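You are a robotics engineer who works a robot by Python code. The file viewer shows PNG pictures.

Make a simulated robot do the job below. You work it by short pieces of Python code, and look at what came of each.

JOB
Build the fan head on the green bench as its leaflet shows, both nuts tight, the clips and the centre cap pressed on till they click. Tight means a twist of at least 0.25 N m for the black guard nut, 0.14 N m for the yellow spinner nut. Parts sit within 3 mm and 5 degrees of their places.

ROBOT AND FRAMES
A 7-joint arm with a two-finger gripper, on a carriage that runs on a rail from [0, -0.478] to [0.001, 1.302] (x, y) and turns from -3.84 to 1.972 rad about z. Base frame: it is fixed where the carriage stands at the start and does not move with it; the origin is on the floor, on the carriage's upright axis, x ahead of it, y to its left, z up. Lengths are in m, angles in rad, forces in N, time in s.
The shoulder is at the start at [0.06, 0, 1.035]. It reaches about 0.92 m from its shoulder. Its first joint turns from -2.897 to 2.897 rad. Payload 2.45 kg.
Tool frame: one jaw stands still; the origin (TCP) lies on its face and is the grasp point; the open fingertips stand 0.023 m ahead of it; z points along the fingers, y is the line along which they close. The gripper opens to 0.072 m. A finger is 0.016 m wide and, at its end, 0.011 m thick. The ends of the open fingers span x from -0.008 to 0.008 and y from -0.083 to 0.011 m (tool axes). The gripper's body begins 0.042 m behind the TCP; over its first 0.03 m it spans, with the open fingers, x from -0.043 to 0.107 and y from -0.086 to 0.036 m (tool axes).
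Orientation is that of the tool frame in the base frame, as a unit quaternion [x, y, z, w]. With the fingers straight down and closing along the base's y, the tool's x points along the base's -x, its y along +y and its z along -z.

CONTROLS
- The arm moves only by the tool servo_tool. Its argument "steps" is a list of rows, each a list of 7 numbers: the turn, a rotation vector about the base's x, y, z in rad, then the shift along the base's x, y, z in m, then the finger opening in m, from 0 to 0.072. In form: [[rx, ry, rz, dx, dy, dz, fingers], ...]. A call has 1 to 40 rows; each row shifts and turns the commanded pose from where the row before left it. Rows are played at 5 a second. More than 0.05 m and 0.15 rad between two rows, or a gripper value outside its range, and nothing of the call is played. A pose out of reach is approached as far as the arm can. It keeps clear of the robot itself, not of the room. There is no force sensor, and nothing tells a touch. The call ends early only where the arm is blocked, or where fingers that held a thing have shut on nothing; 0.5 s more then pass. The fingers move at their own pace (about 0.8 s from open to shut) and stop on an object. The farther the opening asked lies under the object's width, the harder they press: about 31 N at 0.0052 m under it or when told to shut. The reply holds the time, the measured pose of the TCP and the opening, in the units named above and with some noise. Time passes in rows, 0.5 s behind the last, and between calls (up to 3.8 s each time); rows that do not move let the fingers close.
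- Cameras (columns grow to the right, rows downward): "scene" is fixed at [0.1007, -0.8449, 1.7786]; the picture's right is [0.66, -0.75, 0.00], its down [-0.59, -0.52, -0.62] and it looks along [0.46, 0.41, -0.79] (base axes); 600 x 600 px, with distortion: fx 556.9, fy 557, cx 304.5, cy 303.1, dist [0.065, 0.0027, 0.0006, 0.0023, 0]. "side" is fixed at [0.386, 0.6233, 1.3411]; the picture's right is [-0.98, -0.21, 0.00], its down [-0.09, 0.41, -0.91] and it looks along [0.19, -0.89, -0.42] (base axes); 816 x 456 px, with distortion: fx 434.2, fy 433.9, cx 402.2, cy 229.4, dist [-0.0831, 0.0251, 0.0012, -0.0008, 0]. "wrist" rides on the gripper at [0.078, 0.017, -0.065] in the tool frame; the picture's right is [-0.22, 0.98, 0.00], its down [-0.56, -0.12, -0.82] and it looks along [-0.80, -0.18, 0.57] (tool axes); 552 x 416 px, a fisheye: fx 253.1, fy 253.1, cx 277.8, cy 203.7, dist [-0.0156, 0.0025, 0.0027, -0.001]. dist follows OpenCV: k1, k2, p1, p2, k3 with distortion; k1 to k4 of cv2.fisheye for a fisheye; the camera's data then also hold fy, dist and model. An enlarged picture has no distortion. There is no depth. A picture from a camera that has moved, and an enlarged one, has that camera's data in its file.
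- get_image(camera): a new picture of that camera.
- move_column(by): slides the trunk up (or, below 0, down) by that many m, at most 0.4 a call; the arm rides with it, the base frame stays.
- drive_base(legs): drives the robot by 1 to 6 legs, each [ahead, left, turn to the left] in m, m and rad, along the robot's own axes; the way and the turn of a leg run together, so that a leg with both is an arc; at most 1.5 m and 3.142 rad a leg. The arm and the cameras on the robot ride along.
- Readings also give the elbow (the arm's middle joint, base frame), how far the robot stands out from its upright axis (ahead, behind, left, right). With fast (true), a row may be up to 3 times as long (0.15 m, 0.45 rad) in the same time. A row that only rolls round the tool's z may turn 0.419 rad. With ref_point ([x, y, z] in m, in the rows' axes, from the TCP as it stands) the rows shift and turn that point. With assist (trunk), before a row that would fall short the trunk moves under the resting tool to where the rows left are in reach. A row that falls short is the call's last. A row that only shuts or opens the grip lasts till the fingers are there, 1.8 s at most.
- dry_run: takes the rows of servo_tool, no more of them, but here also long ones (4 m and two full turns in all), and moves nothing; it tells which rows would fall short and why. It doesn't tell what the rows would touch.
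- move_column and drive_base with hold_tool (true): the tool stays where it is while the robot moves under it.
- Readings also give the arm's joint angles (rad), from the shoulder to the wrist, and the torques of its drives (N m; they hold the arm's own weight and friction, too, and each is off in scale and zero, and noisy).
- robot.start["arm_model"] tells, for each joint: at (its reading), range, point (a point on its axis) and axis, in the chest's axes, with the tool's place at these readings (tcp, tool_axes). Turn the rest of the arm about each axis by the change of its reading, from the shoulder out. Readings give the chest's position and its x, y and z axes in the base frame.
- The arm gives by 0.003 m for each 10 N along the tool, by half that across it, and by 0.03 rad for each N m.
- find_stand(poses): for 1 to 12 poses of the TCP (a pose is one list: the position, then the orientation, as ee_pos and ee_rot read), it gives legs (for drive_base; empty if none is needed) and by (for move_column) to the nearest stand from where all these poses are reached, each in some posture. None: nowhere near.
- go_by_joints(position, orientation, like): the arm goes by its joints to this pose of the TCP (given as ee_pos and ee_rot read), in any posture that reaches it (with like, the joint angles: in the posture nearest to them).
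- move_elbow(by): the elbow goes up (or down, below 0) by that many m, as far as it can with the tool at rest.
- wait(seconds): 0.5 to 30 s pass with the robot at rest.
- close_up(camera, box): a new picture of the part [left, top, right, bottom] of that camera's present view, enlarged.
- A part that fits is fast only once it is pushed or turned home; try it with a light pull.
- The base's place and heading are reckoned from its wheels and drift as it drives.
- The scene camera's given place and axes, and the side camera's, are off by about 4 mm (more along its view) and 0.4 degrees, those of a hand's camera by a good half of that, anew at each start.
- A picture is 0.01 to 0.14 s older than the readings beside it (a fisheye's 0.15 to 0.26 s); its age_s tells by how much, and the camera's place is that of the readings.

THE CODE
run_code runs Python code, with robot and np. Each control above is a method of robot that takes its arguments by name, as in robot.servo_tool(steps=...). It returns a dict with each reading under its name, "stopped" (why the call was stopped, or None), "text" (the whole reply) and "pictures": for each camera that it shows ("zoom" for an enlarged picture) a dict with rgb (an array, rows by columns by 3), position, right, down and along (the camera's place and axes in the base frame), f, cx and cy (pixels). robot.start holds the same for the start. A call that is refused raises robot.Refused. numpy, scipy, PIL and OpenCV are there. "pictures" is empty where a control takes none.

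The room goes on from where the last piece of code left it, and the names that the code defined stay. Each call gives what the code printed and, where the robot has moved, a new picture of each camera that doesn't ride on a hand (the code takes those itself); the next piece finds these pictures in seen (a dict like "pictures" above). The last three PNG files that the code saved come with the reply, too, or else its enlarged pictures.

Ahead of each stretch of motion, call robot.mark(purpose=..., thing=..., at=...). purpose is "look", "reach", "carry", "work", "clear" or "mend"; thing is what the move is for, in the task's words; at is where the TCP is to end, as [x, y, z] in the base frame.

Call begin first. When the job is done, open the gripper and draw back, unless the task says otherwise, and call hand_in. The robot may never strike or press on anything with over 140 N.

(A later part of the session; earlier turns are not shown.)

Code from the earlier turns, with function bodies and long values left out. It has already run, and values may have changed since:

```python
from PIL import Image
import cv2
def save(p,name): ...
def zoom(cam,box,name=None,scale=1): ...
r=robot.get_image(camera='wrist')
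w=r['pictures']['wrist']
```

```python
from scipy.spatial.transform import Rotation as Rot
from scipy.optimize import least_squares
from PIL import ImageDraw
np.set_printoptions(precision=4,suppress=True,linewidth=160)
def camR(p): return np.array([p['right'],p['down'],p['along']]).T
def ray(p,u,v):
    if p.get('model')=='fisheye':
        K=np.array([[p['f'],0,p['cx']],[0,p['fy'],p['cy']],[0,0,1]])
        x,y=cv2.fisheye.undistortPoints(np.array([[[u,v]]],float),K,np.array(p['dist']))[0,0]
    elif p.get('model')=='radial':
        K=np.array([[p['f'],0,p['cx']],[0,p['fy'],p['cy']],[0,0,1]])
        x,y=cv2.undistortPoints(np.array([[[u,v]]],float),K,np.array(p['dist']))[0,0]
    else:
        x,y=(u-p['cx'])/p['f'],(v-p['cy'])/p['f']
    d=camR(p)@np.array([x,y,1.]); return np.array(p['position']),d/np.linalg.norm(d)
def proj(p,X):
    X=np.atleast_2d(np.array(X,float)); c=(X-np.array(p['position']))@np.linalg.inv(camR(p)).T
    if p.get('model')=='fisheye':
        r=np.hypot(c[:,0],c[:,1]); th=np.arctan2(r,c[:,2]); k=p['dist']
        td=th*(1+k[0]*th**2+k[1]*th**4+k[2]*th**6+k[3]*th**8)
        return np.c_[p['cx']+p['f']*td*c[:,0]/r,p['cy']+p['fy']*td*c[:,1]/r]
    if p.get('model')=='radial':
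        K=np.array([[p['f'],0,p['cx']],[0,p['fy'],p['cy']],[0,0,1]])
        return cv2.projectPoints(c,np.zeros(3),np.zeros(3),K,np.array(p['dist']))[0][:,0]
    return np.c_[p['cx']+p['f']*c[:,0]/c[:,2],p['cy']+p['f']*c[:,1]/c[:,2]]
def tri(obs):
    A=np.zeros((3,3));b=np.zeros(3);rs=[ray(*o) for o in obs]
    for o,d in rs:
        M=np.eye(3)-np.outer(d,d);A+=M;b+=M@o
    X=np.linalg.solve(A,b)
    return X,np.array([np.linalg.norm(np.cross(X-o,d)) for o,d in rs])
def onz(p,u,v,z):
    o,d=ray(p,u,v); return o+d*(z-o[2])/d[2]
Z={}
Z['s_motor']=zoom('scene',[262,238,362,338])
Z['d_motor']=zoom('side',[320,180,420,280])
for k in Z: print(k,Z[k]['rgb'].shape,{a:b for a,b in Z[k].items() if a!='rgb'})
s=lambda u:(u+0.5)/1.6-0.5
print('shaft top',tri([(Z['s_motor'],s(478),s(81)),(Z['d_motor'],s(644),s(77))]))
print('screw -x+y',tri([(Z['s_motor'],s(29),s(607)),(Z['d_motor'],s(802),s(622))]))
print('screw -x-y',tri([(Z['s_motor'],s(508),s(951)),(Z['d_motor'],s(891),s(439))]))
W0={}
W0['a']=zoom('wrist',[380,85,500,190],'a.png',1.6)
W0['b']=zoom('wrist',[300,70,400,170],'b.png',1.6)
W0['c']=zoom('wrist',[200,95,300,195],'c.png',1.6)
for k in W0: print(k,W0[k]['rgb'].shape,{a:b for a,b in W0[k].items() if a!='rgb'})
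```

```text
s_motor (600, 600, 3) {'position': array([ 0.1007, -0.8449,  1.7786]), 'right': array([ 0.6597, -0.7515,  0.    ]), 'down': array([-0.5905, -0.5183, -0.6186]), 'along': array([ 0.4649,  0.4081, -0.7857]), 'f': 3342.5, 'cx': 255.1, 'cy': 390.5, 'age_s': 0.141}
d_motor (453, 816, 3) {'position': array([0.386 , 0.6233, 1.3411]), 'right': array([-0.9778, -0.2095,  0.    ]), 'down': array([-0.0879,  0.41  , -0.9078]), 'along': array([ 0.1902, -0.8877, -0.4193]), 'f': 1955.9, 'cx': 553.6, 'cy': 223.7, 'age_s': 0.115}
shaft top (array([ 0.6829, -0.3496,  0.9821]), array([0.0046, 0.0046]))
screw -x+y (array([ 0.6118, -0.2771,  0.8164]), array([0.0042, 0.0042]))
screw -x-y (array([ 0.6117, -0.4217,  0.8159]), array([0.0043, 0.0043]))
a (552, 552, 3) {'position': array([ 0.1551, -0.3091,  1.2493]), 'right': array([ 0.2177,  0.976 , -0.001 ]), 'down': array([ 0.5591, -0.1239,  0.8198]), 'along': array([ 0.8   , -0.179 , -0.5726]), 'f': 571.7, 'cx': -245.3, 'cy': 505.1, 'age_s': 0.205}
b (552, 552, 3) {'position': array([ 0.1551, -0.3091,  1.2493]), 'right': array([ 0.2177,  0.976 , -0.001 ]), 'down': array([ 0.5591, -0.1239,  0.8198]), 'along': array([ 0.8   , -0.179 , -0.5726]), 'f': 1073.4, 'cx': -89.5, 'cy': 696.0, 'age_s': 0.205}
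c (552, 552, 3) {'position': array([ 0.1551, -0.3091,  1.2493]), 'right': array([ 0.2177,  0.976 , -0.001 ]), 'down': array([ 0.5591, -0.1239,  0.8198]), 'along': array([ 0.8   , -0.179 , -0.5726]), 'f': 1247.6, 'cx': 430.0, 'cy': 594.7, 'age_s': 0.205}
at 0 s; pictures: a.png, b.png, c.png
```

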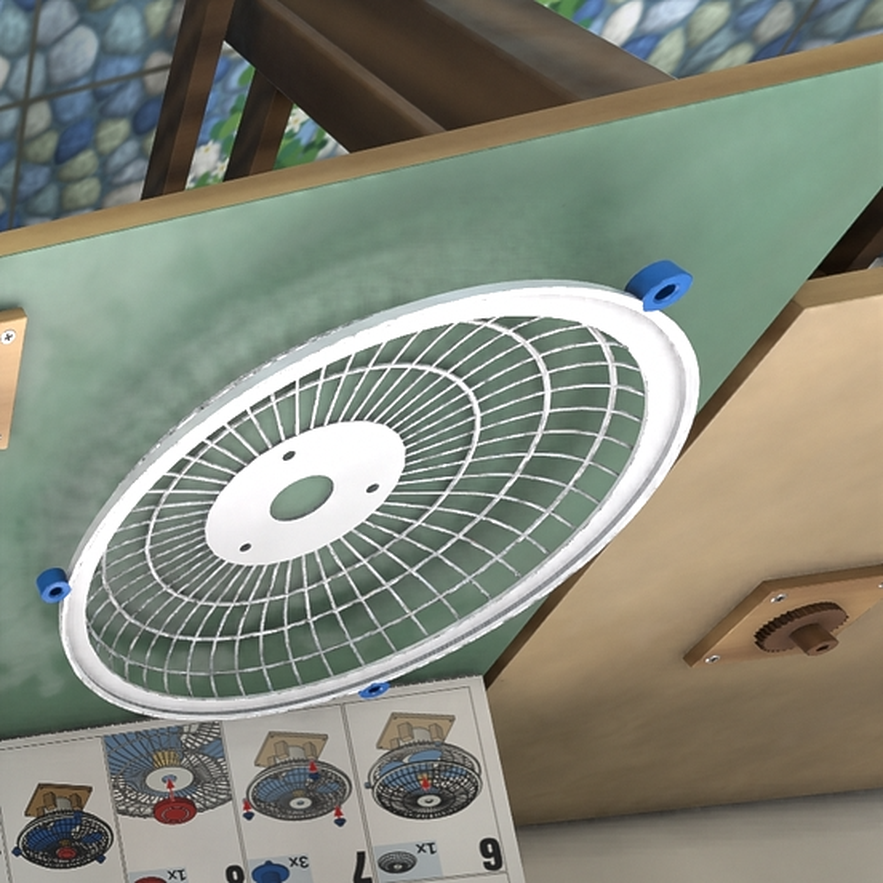

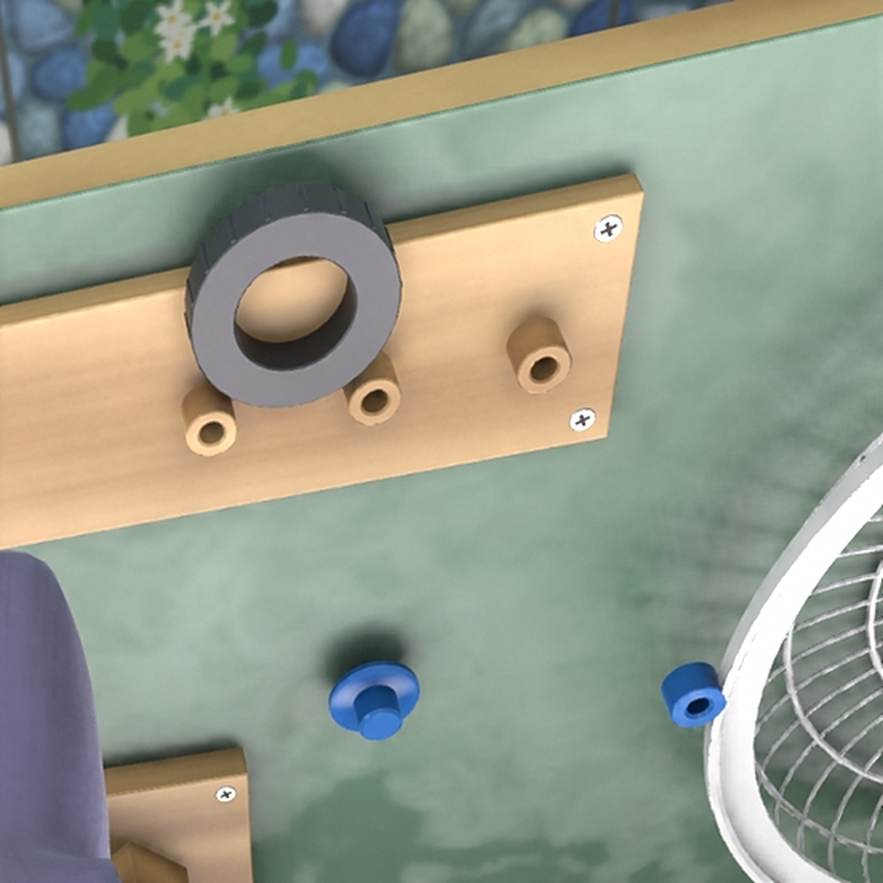

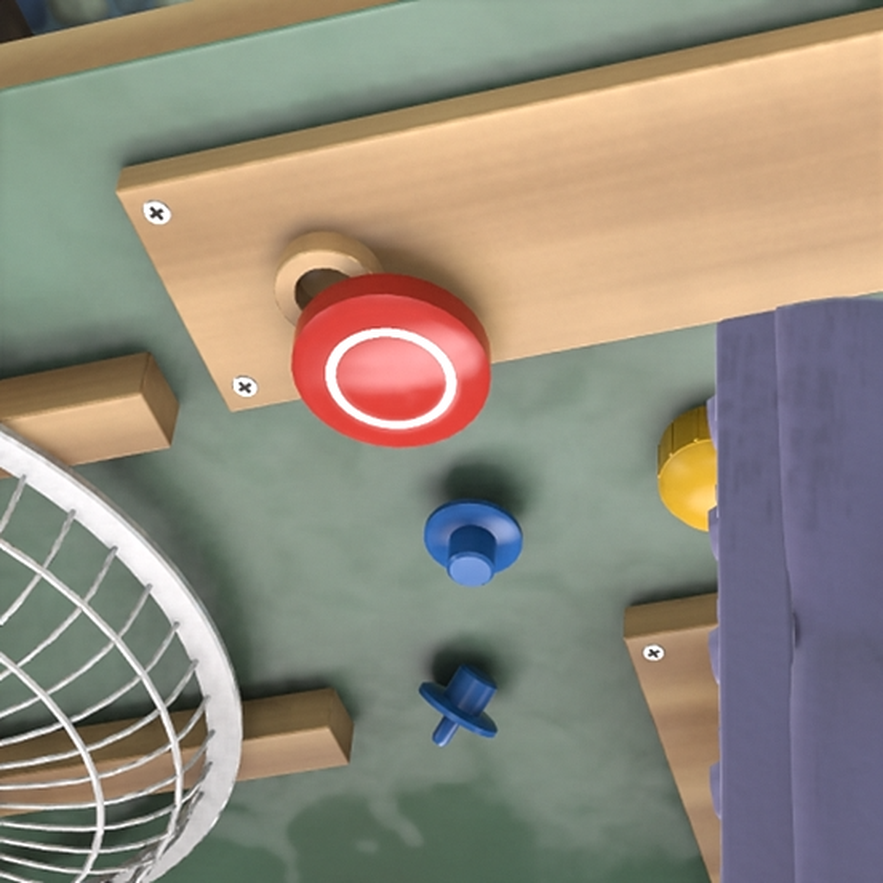

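```python
Z['s_guard']=zoom('scene',[88,170,232,314])
Z['s_cap']=zoom('scene',[260,320,360,420])
Z['s_nut']=zoom('scene',[160,280,260,380])
Z['s_blade']=zoom('scene',[395,250,500,355])
Z['s_front']=zoom('scene',[310,345,505,540])
Z['d_strip']=zoom('side',[380,215,500,310])
Z['d_guard']=zoom('side',[280,270,470,395],'a.png',1.6)
Z['d_front']=zoom('side',[368,165,504,241],'b.png',1.6)
Z['d_blade']=zoom('side',[270,175,406,251],'c.png',1.6)
Z['d_grip0']=zoom('side',[520,40,660,140])
Z['s_grip0']=zoom('scene',[40,270,140,370])
```

```text
at 0 s; pictures: a.png, b.png, c.png
```

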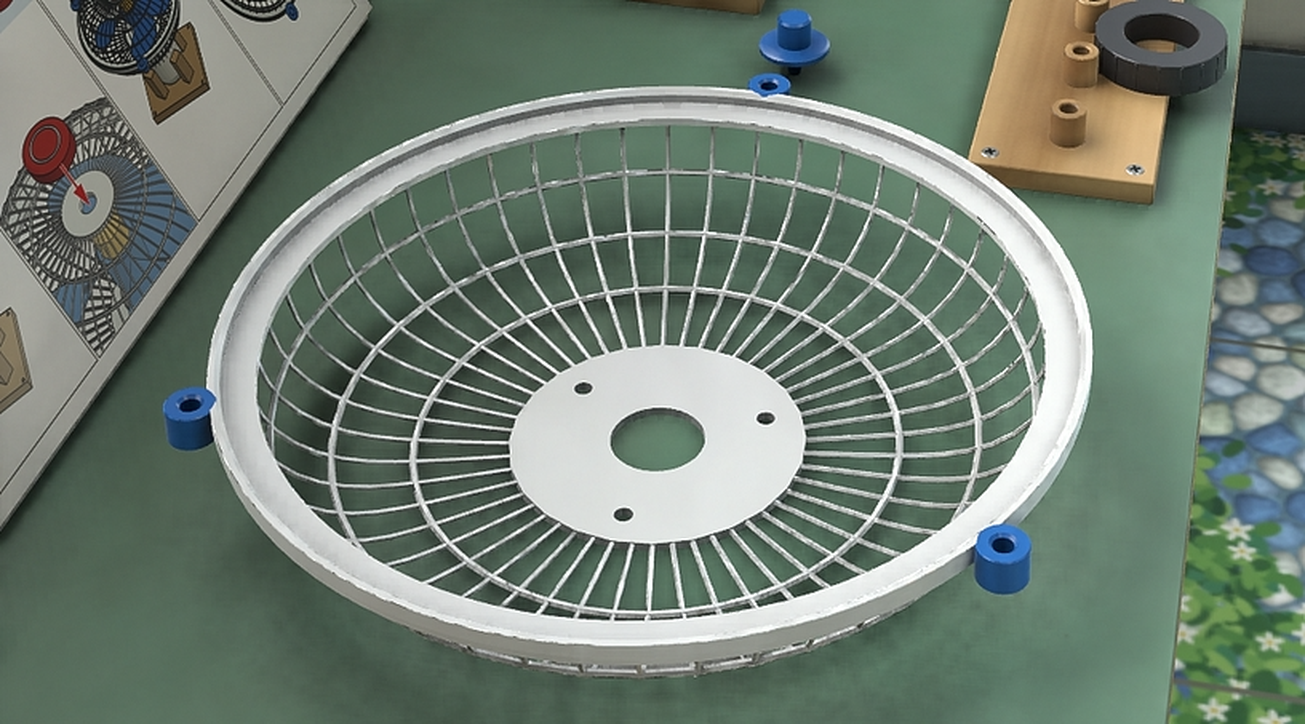

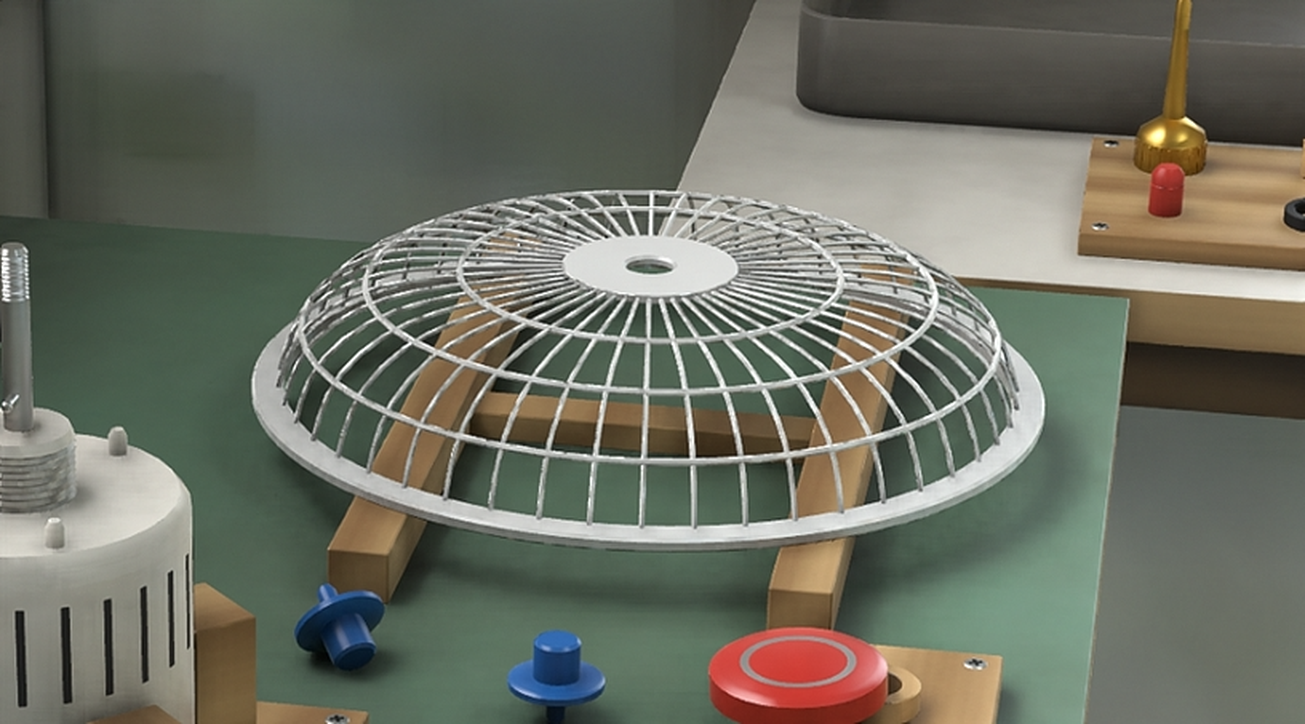

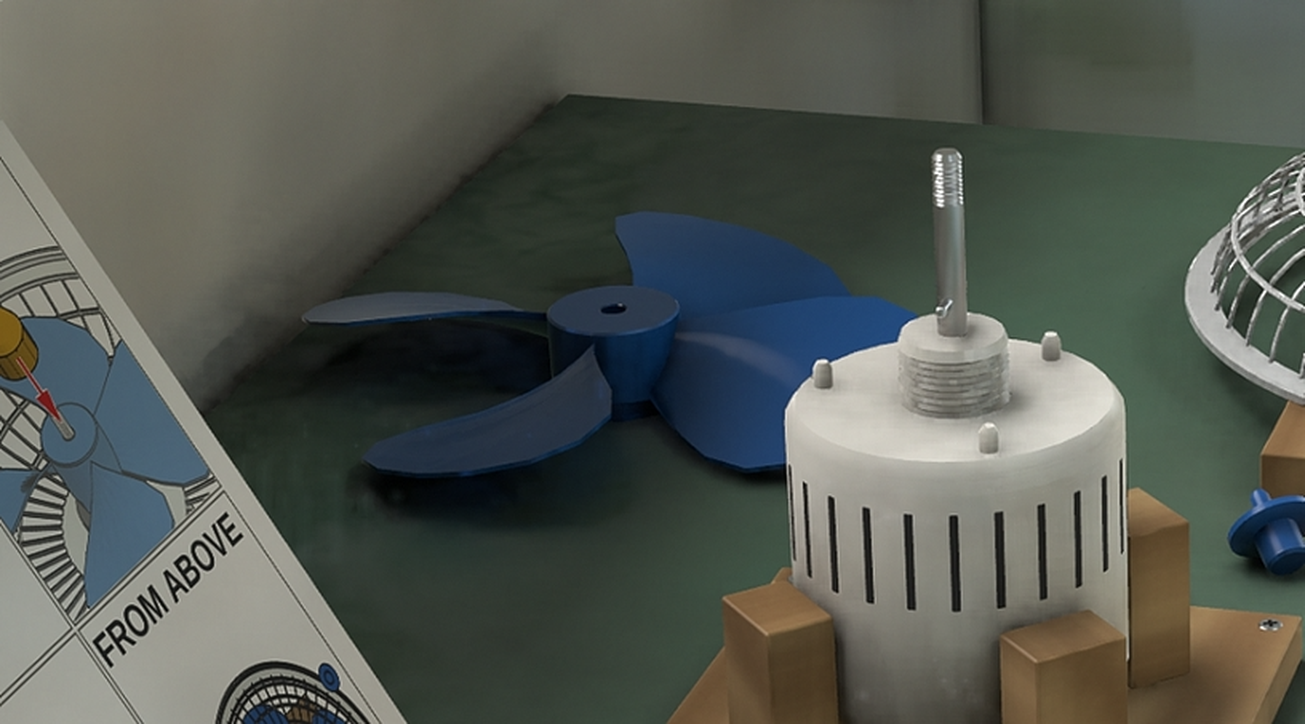

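```python
Z['w0a']=W0['a'];Z['w0b']=W0['b'];Z['w0c']=W0['c']
OBS={
's_motor':dict(shaft=(478,81),mA=(29,607),mB=(508,951),mC=(918,561),p1=(307,261),p2=(589,188),p3=(534,411)),
's_guard':dict(k1=(648,172),k2=(65,541),k3=(775,666),h1=(461,493),h2=(628,522),h3=(486,619),gc=(525,544),sPP=(679,939)),
's_cap':dict(mB=(527,167),sPM=(451,794),clipB=(494,415),cap=(257.5,640)),
's_nut':dict(sPP=(291,297),sMP=(100,449),t1=(234,373),t2=(368,482),t3=(507,592),clipA=(743,143),nut=(327,624)),
's_blade':dict(hub=(472.5,425)),
's_front':dict(fc=(490,378)),
'd_motor':dict(shaft=(644,77),mA=(802,622),mB=(891,439),mD=(403,578),p2=(548,238),p3=(724,219),p1=(676,287),fc=(1129,92),clipB=(1059,376),clipA=(866,672),hub=(390,197)),
'd_strip':dict(sPP=(604,621),sMP=(798,644),sMM=(880,149),t1=(710,562),t2=(727,484),t3=(742,412),clipA=(344,439),clipB=(547,130),mA=(278,386),mB=(370,194),cap=(740,146),nut=(834,458)),
'd_guard':dict(k1=(189,404),k2=(1003,544),k3=(769,85),h1=(623,514),h2=(583,388),h3=(765,418),gc=(657.5,439),sPP=(989,153),sMP=(1135,169)),
'd_front':dict(fc=(650,265),sMM=(975,664),cap=(798.5,662)),
'd_blade':dict(hub=(614,308),shaft=(946,152),p2=(822,362),p3=(1051,334),p1=(988,426),mB=(1270,625)),
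'w0a':dict(k2=(667,290),k3=(55,591),k1=(374,690),h3=(289,456),h1=(372,488),h2=(245,547),gc=(302,498)),
'w0b':dict(sMP=(608,228),sPP=(582,419),t1=(544,367),t2=(374,400),t3=(211,432),clipA=(380,724),k3=(698,706),mA=(226,794),nut=(295,313)),
'w0c':dict(sMM=(156,212),sPM=(245,386),clipB=(470,570),mB=(653,653),cap=(391,378)),
}
def camof(k): return {'s':'scene','d':'side','w':'wrist'}[k[0]]
CAL={'scene':np.zeros(6),'side':np.zeros(6),'wrist':np.zeros(6)}
def corr(p,c):
    # c: shift (camera axes) and turn (camera axes)
    R=camR(p); U,_,Vt=np.linalg.svd(R); R=U@Vt
    q=dict(p); q['position']=np.array(p['position'])+R@c[:3]; R2=R@Rot.from_rotvec(c[3:]).as_matrix()
    q['right'],q['down'],q['along']=R2.T; return q
def C(k): return corr(Z[k],CAL[camof(k)])
def ba():
    names=sorted({n for k in OBS for n in OBS[k] if len({camof(j) for j in OBS if n in OBS[j]})>1})
    X0=np.array([tri([(Z[k],s(OBS[k][n][0]),s(OBS[k][n][1])) for k in OBS if n in OBS[k]])[0] for n in names])
    sig={'scene':[.004,.004,.006]+[.007]*3,'side':[.004,.004,.006]+[.007]*3,'wrist':[.002,.002,.003]+[.004]*3}
    def res(x,verbose=False):
        cal=dict(zip(['scene','side','wrist'],x[:18].reshape(3,6))); X=dict(zip(names,x[18:].reshape(-1,3))); r=[]
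        for k in OBS:
            p=corr(Z[k],cal[camof(k)])
            for n,(u,v) in OBS[k].items():
                if n in X:
                    e=proj(p,X[n])[0]-[s(u),s(v)]; r+=list(e/0.6)
                    if verbose and np.linalg.norm(e)>0.9: print(k,n,e)
        for c in cal: r+=list(cal[c]/np.array(sig[c])*1.7)
        for grp in (['sPP','sMP','sPM','sMM'],['mA','mB'],['k1','k2','k3'],['h1','h2','h3','gc'],['t1','t2','t3']):
            zz=np.array([X[g][2] for g in grp]); r+=list((zz-zz.mean())/0.0002)
        return np.array(r)
    o=least_squares(res,np.r_[np.zeros(18),X0.ravel()],x_scale=0.001); res(o.x,True)
    for c,v in zip(['scene','side','wrist'],o.x[:18].reshape(3,6)): CAL[c]=v; print(c,v)
    cov=np.linalg.inv(o.jac.T@o.jac); sd=np.sqrt(np.diag(cov))
    print('cost',o.cost,len(o.fun))
    P=dict(zip(names,o.x[18:].reshape(-1,3)))
    for i,n in enumerate(names): print(n,P[n],sd[18+3*i:21+3*i])
    return P
P=ba()
```

```text
d_motor p3 [-0.3546 -0.9859]
w0b clipA [0.3752 1.0762]
scene [-0.0011  0.0022  0.005  -0.0065 -0.0038  0.0023]
side [ 0.0016 -0.0005 -0.0073 -0.0019  0.0004 -0.0001]
wrist [-0.0005  0.0008  0.0013 -0.0018 -0.0014  0.0017]
cost 27.581136946536567 210
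cap [ 0.476  -0.4625  0.825 ] [0.0016 0.0014 0.0017]
clipA [ 0.5728 -0.2285  0.8245] [0.0017 0.0014 0.0017]
clipB [ 0.5475 -0.4636  0.8245] [0.0017 0.0014 0.0018]
fc [ 0.5529 -0.6863  0.8626] [0.0019 0.0018 0.0018]
gc [0.5675 0.0078 0.8002] [0.0017 0.0016 0.0018]
h1 [0.5688 0.0445 0.8002] [0.0017 0.0016 0.0018]
h2 [ 0.599  -0.012   0.8002] [0.0018 0.0016 0.0018]
h3 [ 0.5351 -0.0098  0.8002] [0.0016 0.0016 0.0018]
hub [ 0.8632 -0.574   0.8298] [0.0024 0.0018 0.0019]
k1 [0.6969 0.0767 0.8478] [0.0019 0.0018 0.0017]
k2 [0.4429 0.085  0.8478] [0.0015 0.0016 0.0017]
k3 [ 0.563  -0.1388  0.8478] [0.0017 0.0014 0.0017]
mA [ 0.6062 -0.2782  0.8116] [0.0018 0.0014 0.0018]
mB [ 0.6061 -0.4226  0.8116] [0.0018 0.0015 0.0018]
nut [ 0.4239 -0.2535  0.8217] [0.0015 0.0013 0.0017]
p1 [ 0.6596 -0.3183  0.9146] [0.0018 0.0014 0.0016]
p2 [ 0.7154 -0.3504  0.9148] [0.0019 0.0015 0.0016]
p3 [ 0.6595 -0.3824  0.9147] [0.0018 0.0014 0.0016]
sMM [ 0.4268 -0.5089  0.8074] [0.0016 0.0015 0.0018]
sMP [ 0.4268 -0.1721  0.8074] [0.0015 0.0013 0.0018]
sPM [ 0.4827 -0.5086  0.8075] [0.0017 0.0015 0.0018]
sPP [ 0.483  -0.172   0.8073] [0.0016 0.0014 0.0018]
shaft [ 0.678  -0.3505  0.978 ] [0.0018 0.0014 0.0015]
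t1 [ 0.4547 -0.1881  0.8212] [0.0015 0.0013 0.0017]
t2 [ 0.4546 -0.2324  0.8212] [0.0015 0.0013 0.0017]
t3 [ 0.4547 -0.2764  0.8213] [0.0015 0.0013 0.0017]
at 0 s; pictures: none, as the robot has not moved
```

```python
Z['d_rimL']=zoom('side',[280,310,380,386],'a.png',1.6)
Z['d_rimR']=zoom('side',[365,320,465,396],'b.png',1.6)
Z['s_rim']=zoom('scene',[135,190,235,290],'c.png',1.6)
```

```text
at 0 s; pictures: a.png, b.png, c.png
```

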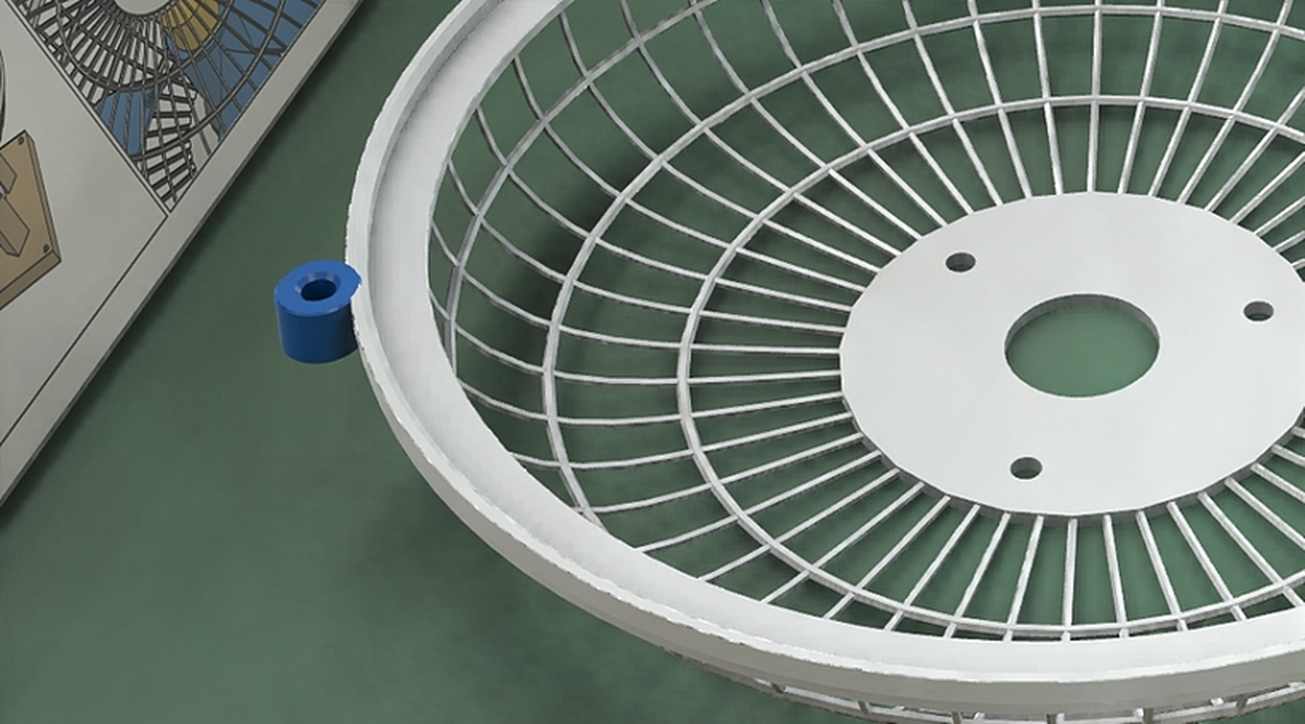

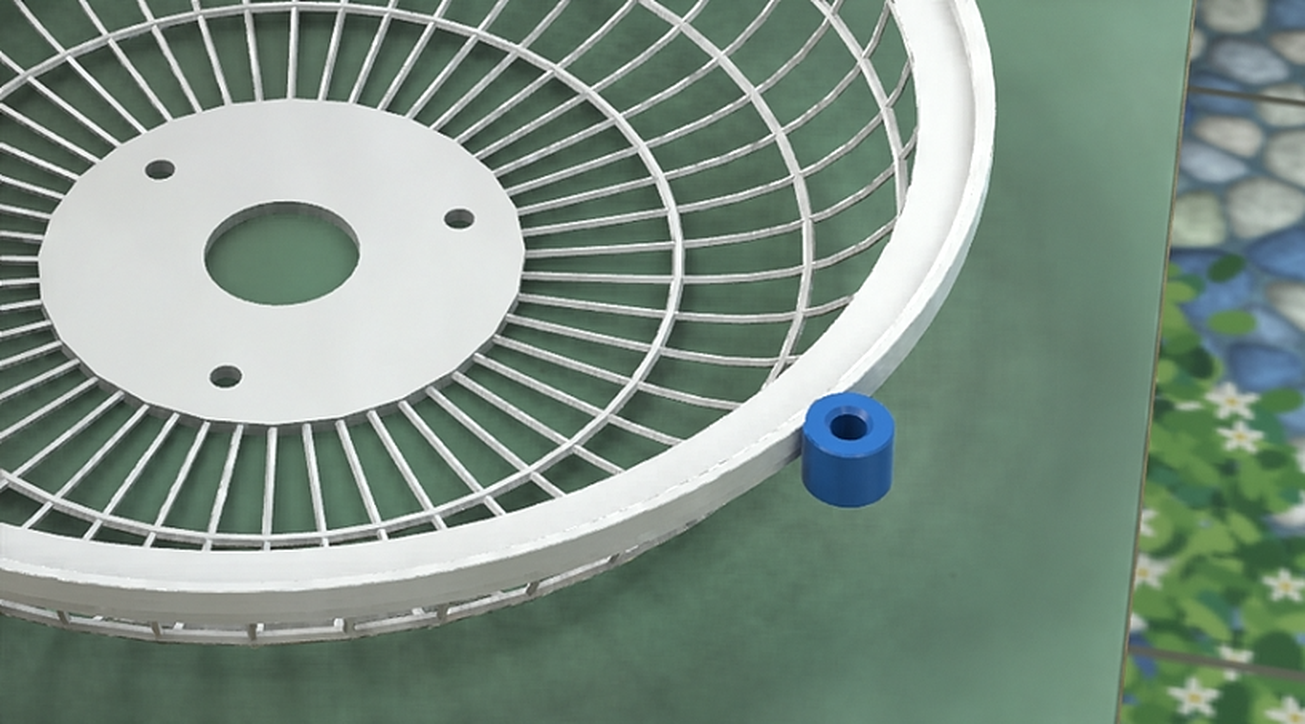

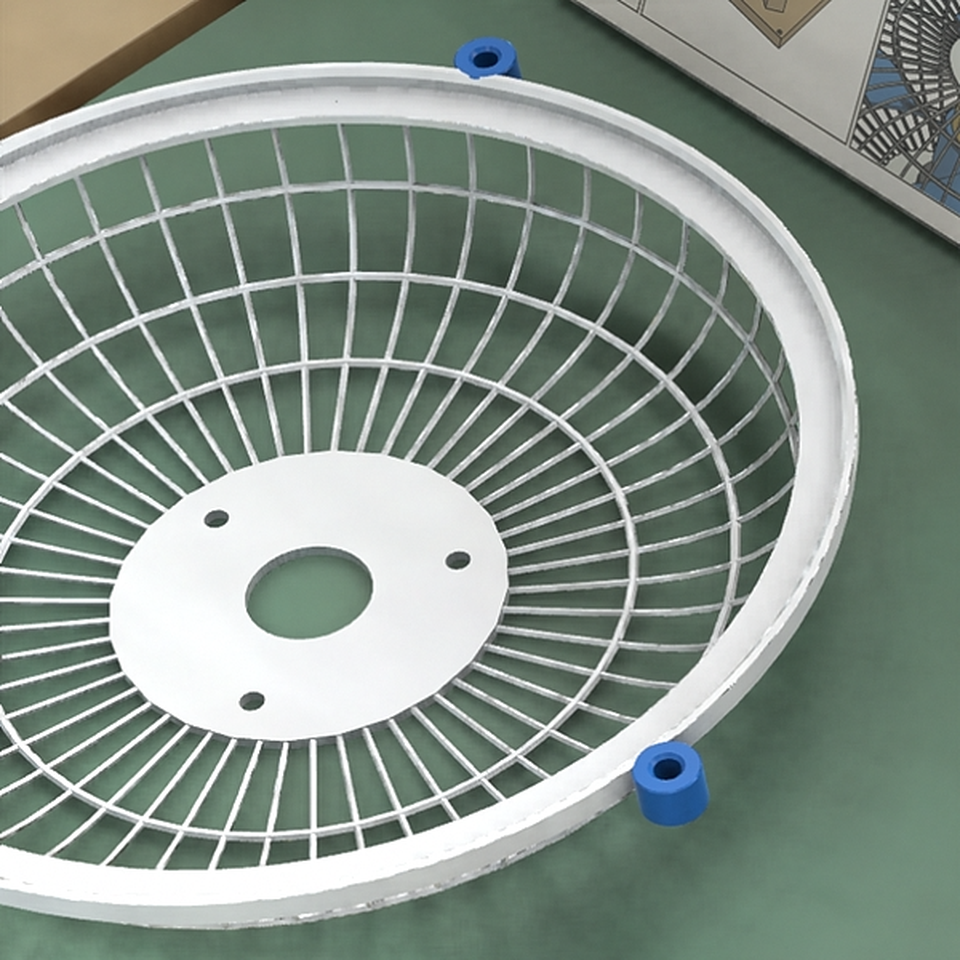

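```python
def rz(ax,pts,z0=0.84):
    def res(x): return [np.linalg.norm(onz(C(k),s(u),s(v),x[1])[:2]-ax[:2])-x[0] for k,u,v in pts]
    o=least_squares(res,[0.1,z0]); return o.x,np.round(o.fun*1000,2)
g=(P['k1']+P['k2']+P['k3'])/3; print(g)
print('flange inner',rz(g,[('d_rimL',427,250),('d_rimL',1040,641),('d_rimR',918,110),('d_rimR',270,550),('s_rim',799,410),('s_rim',200,869)]))
print('flange inner far (lower edge)',rz(g,[('d_rimL',428,250),('d_guard',660,126),('s_rim',320,124),('d_rimR',917,110)]))
print('lip outer top',rz(g,[('d_rimL',346,240),('d_rimR',995,110),('d_rimR',260,590),('d_rimL',1050,682),('s_rim',340,62),('d_guard',660,86)]))
print('lip outer bottom',rz(g,[('d_rimR',260,620),('d_rimL',1050,712),('s_rim',190,927),('s_rim',859,430)]))
print('ring3',rz(g,[('d_rimL',451,320),('d_guard',668,172),('s_rim',350,184),('d_rimR',901,190),('d_rimR',255,641)]))
print('ring2',rz(g,[('d_rimL',548,372),('d_rimL',1098,9),('s_rim',352,274),('d_rimR',807,265)]))
print('ring1',rz(g,[('d_rimL',683,380),('d_rimL',1095,101),('s_rim',345,362),('d_rimR',678,260),('d_rimR',266,541),('s_rim',262,835)]))
print('plate',rz(g,[('d_rimR',39,260),('d_rimR',524,255),('d_rimR',290,99),('d_rimR',272,424)]))
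print('hole',rz(g,[('d_rimR',204,255),('d_rimR',360,252),('d_rimR',282,201),('d_rimR',280,305)]))
print('peg hole',rz(P['h1'],[('d_rimR',210,376),('d_rimR',242,376),('d_rimR',226,365),('d_rimR',226,388)]))
print('socket',rz(P['k2'],[('d_rimR',804,427),('d_rimR',894,427),('d_rimR',848,392),('d_rimR',848,458)]))
print('socket hole',rz(P['k2'],[('d_rimR',829,427),('d_rimR',867,427),('d_rimR',848,413),('d_rimR',848,441)]))
f=P['fc']
print('front rim outer top',rz(f,[('d_front',252,395),('d_front',1045,405),('d_front',650,541),('s_front',430,114),('s_front',104,420),('s_front',849,490),('s_front',520,799)]))
print('front rim outer bottom',rz(f,[('d_front',252,400),('d_front',1045,410),('d_front',650,550),('s_front',520,807)]))
print('front rim inner top',rz(f,[('d_front',668,526),('s_front',515,771),('s_front',440,127),('s_front',135,420)]))
print('front ring3',rz(f,[('d_front',645,461),('s_front',520,733),('s_front',440,153),('s_front',153,400),('s_front',812,470)]))
print('front ring2',rz(f,[('d_front',645,391),('s_front',520,652),('s_front',217,380),('s_front',761,430),('d_front',366,285)]))
print('front ring1',rz(f,[('d_front',648,340),('s_front',500,556),('s_front',308,375),('s_front',673,400),('s_front',480,221)]))
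print('front plate',rz(f,[('s_front',405,378),('s_front',574,382),('s_front',488,303),('s_front',490,458)]))
print('front hole',rz(f,[('s_front',465,378),('s_front',516,379),('s_front',490,355),('s_front',490,401)]))
n=P['nut']
print('nut outer',rz(n,[('s_nut',201,635),('s_nut',454,620),('s_nut',335,519),('s_nut',320,730)]))
print('nut inner',rz(n,[('s_nut',252,632),('s_nut',402,618),('s_nut',335,562),('s_nut',320,686)]))
def zat(ax,r,k,u,v):
    o,d=ray(C(k),s(u),s(v)); a=d[:2]@d[:2]; e=o[:2]-ax[:2]; b=2*e@d[:2]; c=e@e-r*r
    D=b*b-4*a*c; t=(-b-np.sqrt(max(D,0)))/2/a; return (o+t*d)[2]
def rad(ax,k,u,v):
    o,d=ray(C(k),s(u),s(v)); e=ax[:2]-o[:2]; return (e[0]*d[1]-e[1]*d[0])/np.linalg.norm(d[:2])
print('nut bottom',zat(n,0.027,'s_nut',340,765),zat(n,0.027,'d_strip',830,545))
m=P['shaft']
print('shaft r',rad(m,'s_motor',459,170),rad(m,'s_motor',497,170),'boss r',rad(m,'s_motor',407,300),rad(m,'s_motor',549,300),'boss top r',rad(m,'s_motor',411,250),rad(m,'s_motor',544,250),'motor r',rad(m,'s_motor',264,330),rad(m,'s_motor',691,330))
print('boss top z',zat(m,0.004,'s_motor',477,263),zat(m,0.004,'d_blade',953,336),'motor top z',zat(m,0.015,'s_motor',478,361),zat(m,0.015,'d_blade',954,418),zat(P['p3'],0.0025,'s_motor',535,441),zat(P['p1'],0.0025,'d_blade',989,452))
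print('thread start',zat(m,0.004,'s_motor',478,143),zat(m,0.004,'d_blade',948,207))
print('table',zat(P['clipB'],0.002,'d_strip',545,196),zat(P['clipB'],0.002,'d_motor',1057,440))
```

```text
[0.5676 0.0076 0.8478]
flange inner (array([0.1264, 0.843 ]), array([-0.34,  0.06,  0.1 ,  0.25,  0.37, -0.44]))
flange inner far (lower edge) (array([0.1264, 0.8401]), array([-0.16, -0.07,  0.11,  0.12]))
lip outer top (array([0.141 , 0.8482]), array([-0.19,  0.18, -0.06,  0.1 , -0.22,  0.19]))
lip outer bottom (array([0.141 , 0.8413]), array([-0.34, -0.15,  0.61, -0.12]))
ring3 (array([0.1244, 0.8209]), array([-0.72,  0.15,  0.37, -0.29,  0.49]))
ring2 (array([0.106 , 0.8067]), array([-0.05, -0.21,  0.28, -0.02]))
ring1 (array([0.08  , 0.8007]), array([-0.13, -0.13,  0.16,  0.19,  0.34, -0.43]))
plate (array([0.049 , 0.7999]), array([-0.3 ,  0.17,  0.08,  0.05]))
hole (array([0.6484, 1.3446]), array([0., 0., 0., 0.]))
peg hole (array([0.6135, 1.3446]), array([-0., -0.,  0., -0.]))
socket (array([0.008 , 0.8479]), array([-0.22, -0.08,  0.13,  0.17]))
socket hole (array([0.0084, 0.8401]), array([ 0.03,  0.62,  3.18, -3.84]))
front rim outer top (array([0.1361, 0.8197]), array([ 0.3 ,  0.38,  0.1 , -0.24,  0.48,  0.17, -1.18]))
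front rim outer bottom (array([0.1365, 0.8168]), array([-0.3 ,  0.17,  0.01,  0.11]))
front rim inner top (array([0.1269, 0.8212]), array([ 0.7 , -0.95,  2.  , -1.75]))
front ring3 (array([0.1155, 0.8375]), array([-2.16,  3.05, -8.03,  3.71,  3.43]))
front ring2 (array([0.097 , 0.8549]), array([-0.02,  0.17, -0.01,  0.08, -0.22]))
front ring1 (array([0.0651, 0.8602]), array([-0.07,  0.44, -0.38,  0.08, -0.07]))
front plate (array([0.0302, 0.8617]), array([-0.02, -0.17,  0.12,  0.07]))
front hole (array([0.4783, 1.7733]), array([0., 0., 0., 0.]))
nut outer (array([0.0269, 0.8216]), array([-0.28,  0.15,  0.13,  0.01]))
nut inner (array([0.0158, 0.8215]), array([ 0.  ,  0.06, -0.02, -0.04]))
nut bottom 0.807702568603306 0.8074825721290227
shaft r 0.0038290539449025687 -0.004090306338709811 boss r 0.014856041632522944 -0.015590173221674379 boss top r 0.013933822427043958 -0.014268948418835891 motor r 0.04572977434311282 -0.04628972912569298
boss top z 0.9265767404916297 0.9271720057430124 motor top z 0.9075938786233725 0.9080225396072525 0.9079425458105451 0.9082172525367126
thread start 0.9636640992112642 0.9639503875048827
table 0.7979762580677218 0.7981023927914476
at 0 s; pictures: none, as the robot has not moved
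```

```python
def wid(ax,k,u1,u2,v): 
    return (rad(ax,k,u1,v)-rad(ax,k,u2,v))*1000
def wpx(X,k,du): # width in mm of du shown pixels at point X
    p=C(k); return du/1.6*((X-p['position'])@p['along'])/p['f']*1000
print('guard hole d',wpx(P['gc'],'d_rimR',156),'peg hole',wpx(P['h1'],'d_rimR',32),'socket hole',wpx(P['k2'],'d_rimR',37),'chamfer',wpx(P['k2'],'d_rimR',50))
print('peg d',wpx(P['p3'],'s_motor',23),'top',wpx(P['p3'],'s_motor',13),'front hole',wpx(P['fc'],'s_front',51))
print('clip knob',wpx(P['clipB'],'s_cap',67),'disc',wpx(P['clipB']-[0,0,.012],'s_cap',139),'pin',wpx(P['clipB']+[.05,-.02,-.01],'s_cap',29))
print('cap d',wpx(P['cap'],'s_cap',257))
print('hub d',wpx(P['hub'],'s_blade',188),wpx(P['hub'],'d_blade',133),'hole',wpx(P['hub'],'s_blade',40))
yn,e=tri([(C('s_cap'),s(212),s(268)),(C('d_strip'),s(527.5),s(257))]); print('yellow',yn,e,wpx(yn,'s_cap',161),wpx(yn,'d_strip',99))
Z['d_small']=zoom('side',[392,222,468,262],'a.png',1.6)
Z['w0d']=zoom('wrist',[225,140,275,190],'b.png',1.6)
Z['s_clipC']=zoom('scene',[295,325,365,395],'c.png',1.6)
print(Z['d_small']['f'],Z['w0d']['f'],Z['s_clipC']['f'])
```

```text
guard hole d 31.50118809522968 peg hole 6.205544033154904 socket hole 6.443639743980077 chamfer 8.707621275648753
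peg d 4.825266272101391 top 2.7273244146660036 front hole 18.240023106285246
clip knob 13.890407690572811 disc 29.06371591617719 pin 6.135208881357845
cap d 51.7084166639014
hub d 44.33209022975269 44.627534447004614 hole 9.432359623351635
yellow [ 0.542  -0.3882  0.8103] [0.0002 0.0002] 34.565922775232835 34.872104371370924
4649.0 2059.2 4778.9
at 0 s; pictures: a.png, b.png, c.png
```

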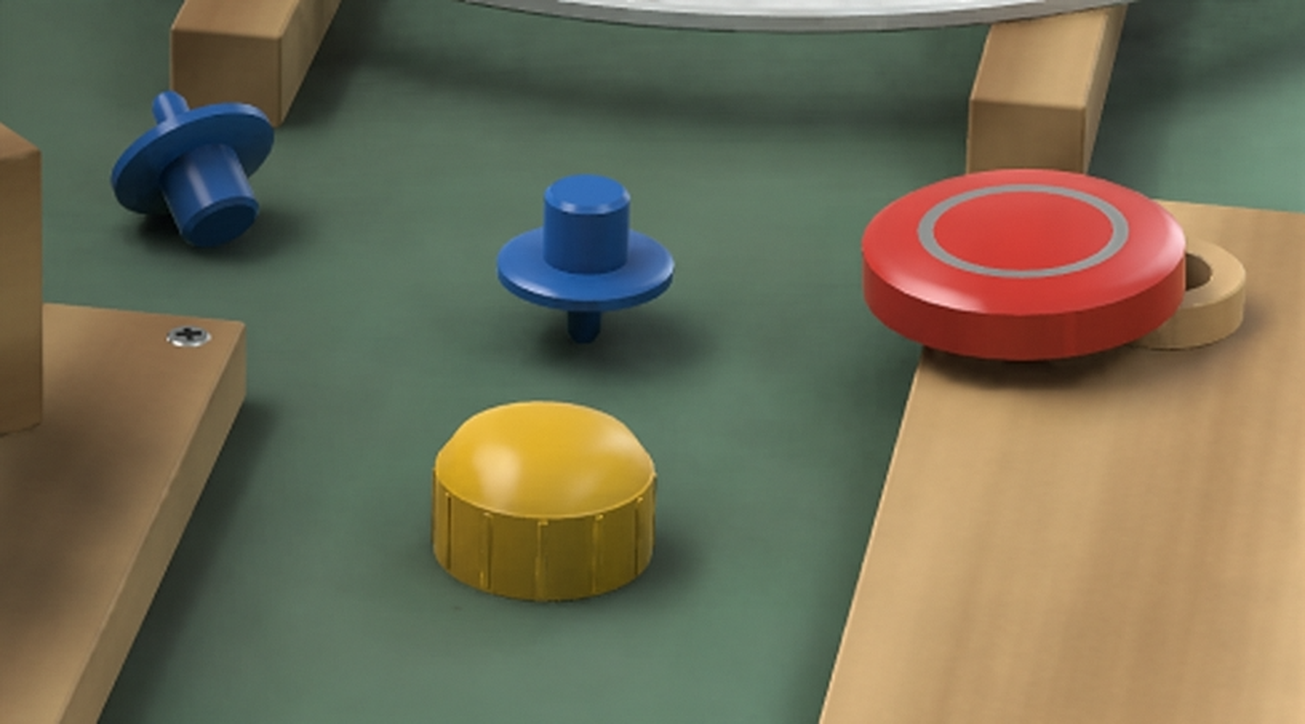

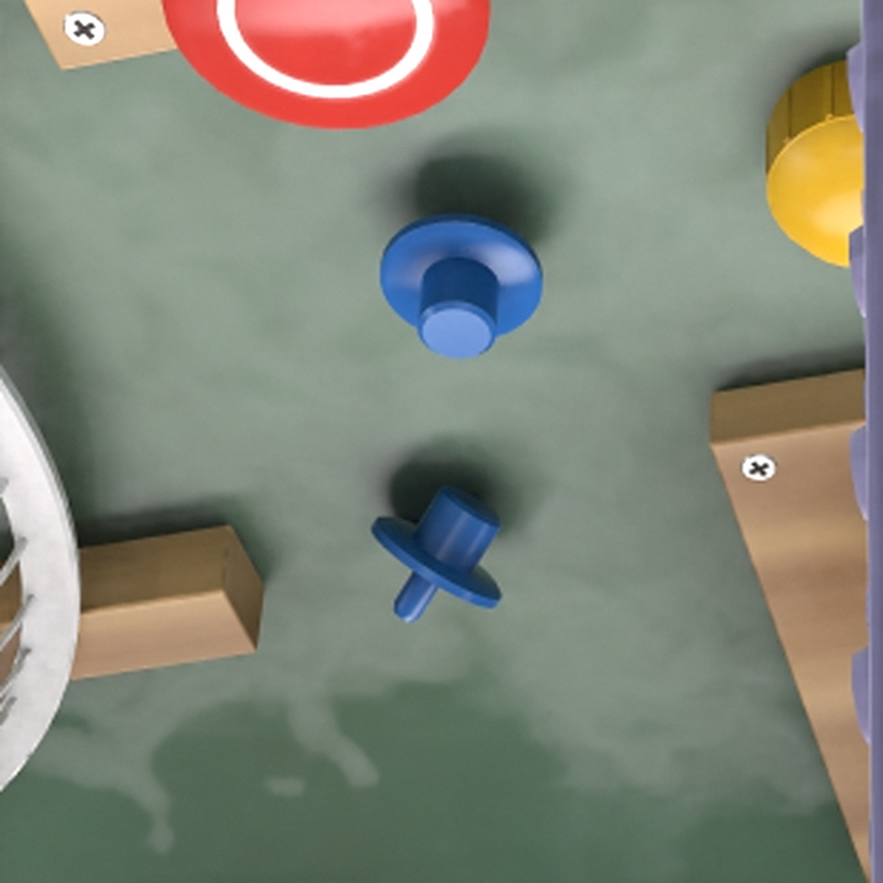

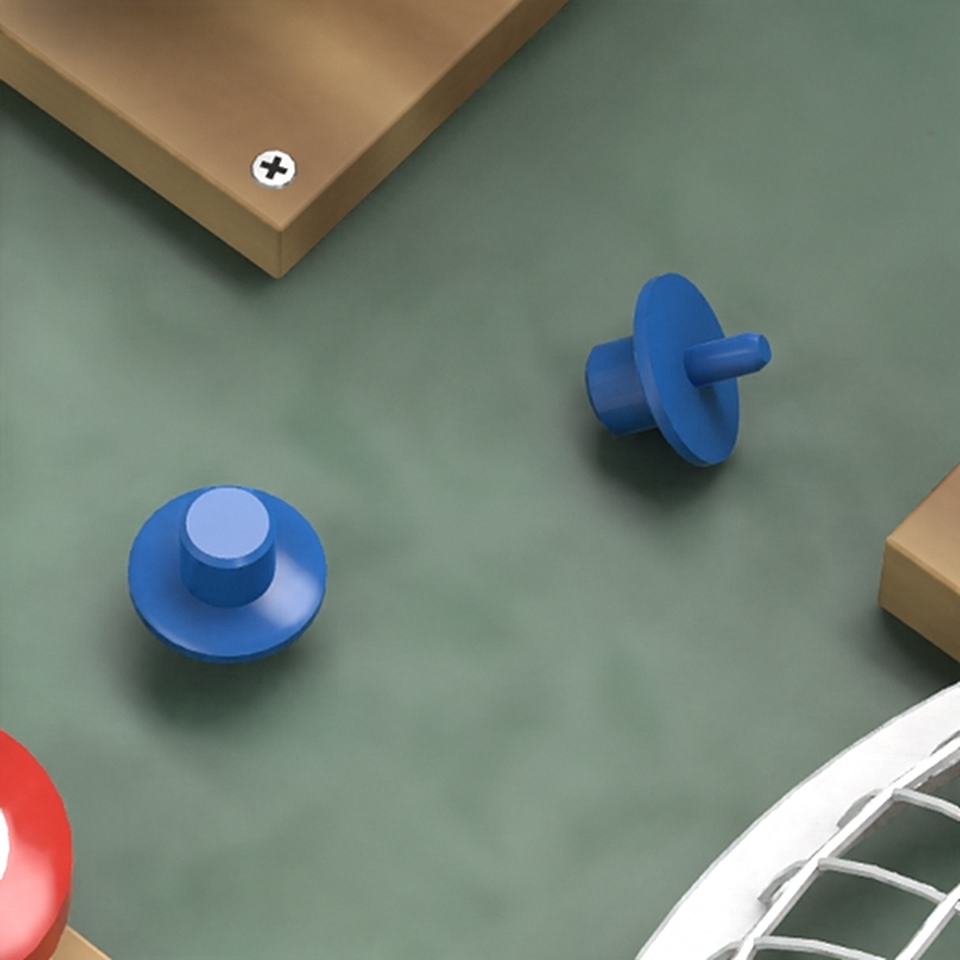

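```python
ZT=0.798
sc=corr(robot.start['pictures']['scene'],CAL['scene']); sd=corr(robot.start['pictures']['side'],CAL['side'])
print('bench edge',onz(C('s_nut'),s(0),s(578),ZT),onz(C('s_nut'),s(446),s(958),ZT),'corner',onz(sc,441,581,ZT),'back',onz(C('s_blade'),s(380),s(0),ZT),onz(C('s_blade'),s(958),s(328),ZT))
print('leaflet', tri([(sc,208,62),(sd,112,248)]),tri([(sc,341,130),(sd,256,166)]),tri([(sc,297,254),(sd,326,273)]),tri([(sc,179,178),(sd,234,400)]))
R0=Rot.from_quat([0,1,0,0])
def RY(psi,tilt=0): # yaw (deg) from the start orientation; tilt about the tool's y
    return Rot.from_euler('z',psi,degrees=True)*R0*Rot.from_euler('y',tilt,degrees=True)
def pose(p,R): return list(map(float,p))+list(map(float,R.as_quat()))
print(RY(0,-30).as_matrix())
for nm,ps in dict(guard=[pose([0.436,0.089,0.856],RY(58))],motor=[pose([0.678,-0.323,0.94],RY(0)),pose([0.705,-0.35,1.03],RY(-90))],
   blade0=[pose([0.863,-0.552,0.84],RY(0))],blade20=[pose([0.863,-0.552,0.84],RY(0,-20))],blade30=[pose([0.863,-0.552,0.84],RY(0,-30))],
   socks=[pose([0.751,-0.216,1.0],RY(0)),pose([0.751,-0.47,1.0],RY(0))]).items():
    print(nm,robot.find_stand(poses=ps)['text'])
z=zoom('scene',[240,165,330,255]); 
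L=[tri([(sc,208,62),(sd,112,248)])[0],tri([(sc,341,130),(sd,256,166)])[0],tri([(sc,297,254),(sd,326,273)])[0],tri([(sc,179,178),(sd,234,400)])[0]]
ex=(L[1]-L[0]+L[2]-L[3]);ex/=np.linalg.norm(ex);ey=(L[3]-L[0]+L[2]-L[1]);ey-=ex*(ex@ey);ey/=np.linalg.norm(ey)
def rect(z,o,w,h,name,k=6000):
    q=proj(corr(z,CAL['scene']),[o,o+ex*w,o+ex*w+ey*h,o+ey*h]).astype(np.float32)
    H=cv2.getPerspectiveTransform(q,np.float32([[0,0],[w*k,0],[w*k,h*k],[0,h*k]]))
    Image.fromarray(cv2.warpPerspective(z['rgb'],H,(int(w*k),int(h*k)),flags=cv2.INTER_CUBIC)).save(name)
rect(z,L[2]-ex*0.17-ey*0.13,0.17,0.13,'a.png',7000)
z=zoom('scene',[255,105,345,195]); rect(z,L[2]-ex*0.17-ey*0.245,0.17,0.13,'b.png',7000)
z=zoom('scene',[188,75,278,165]); rect(z,L[0]+ey*0.03,0.24,0.14,'c.png',6000)
```

```text
bench edge [ 0.3926 -0.1758  0.798 ] [ 0.3922 -0.3204  0.798 ] corner [ 0.3925 -0.8664  0.798 ] back [ 0.9937 -0.4698  0.798 ] [ 0.9937 -0.6386  0.798 ]
leaflet (array([0.9128, 0.1834, 1.0608]), array([0.0003, 0.0003])) (array([ 0.9089, -0.2306,  1.0639]), array([0.001, 0.001])) (array([ 0.7611, -0.2316,  0.8008]), array([0.003, 0.003])) (array([0.7594, 0.1872, 0.8021]), array([0.002, 0.002]))
[[-0.866  0.     0.5  ]
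 [ 0.     1.     0.   ]
 [-0.5    0.    -0.866]]
guard legs: []
by: 0.0
motor legs: [[-0.0002, -0.3005, 0.0]]
by: 0.0
blade0 legs: None
by: None
blade20 legs: None
by: None
blade30 legs: None
by: None
socks legs: None
by: None
at 0 s; pictures: scene, side, a.png, b.png, c.png
```

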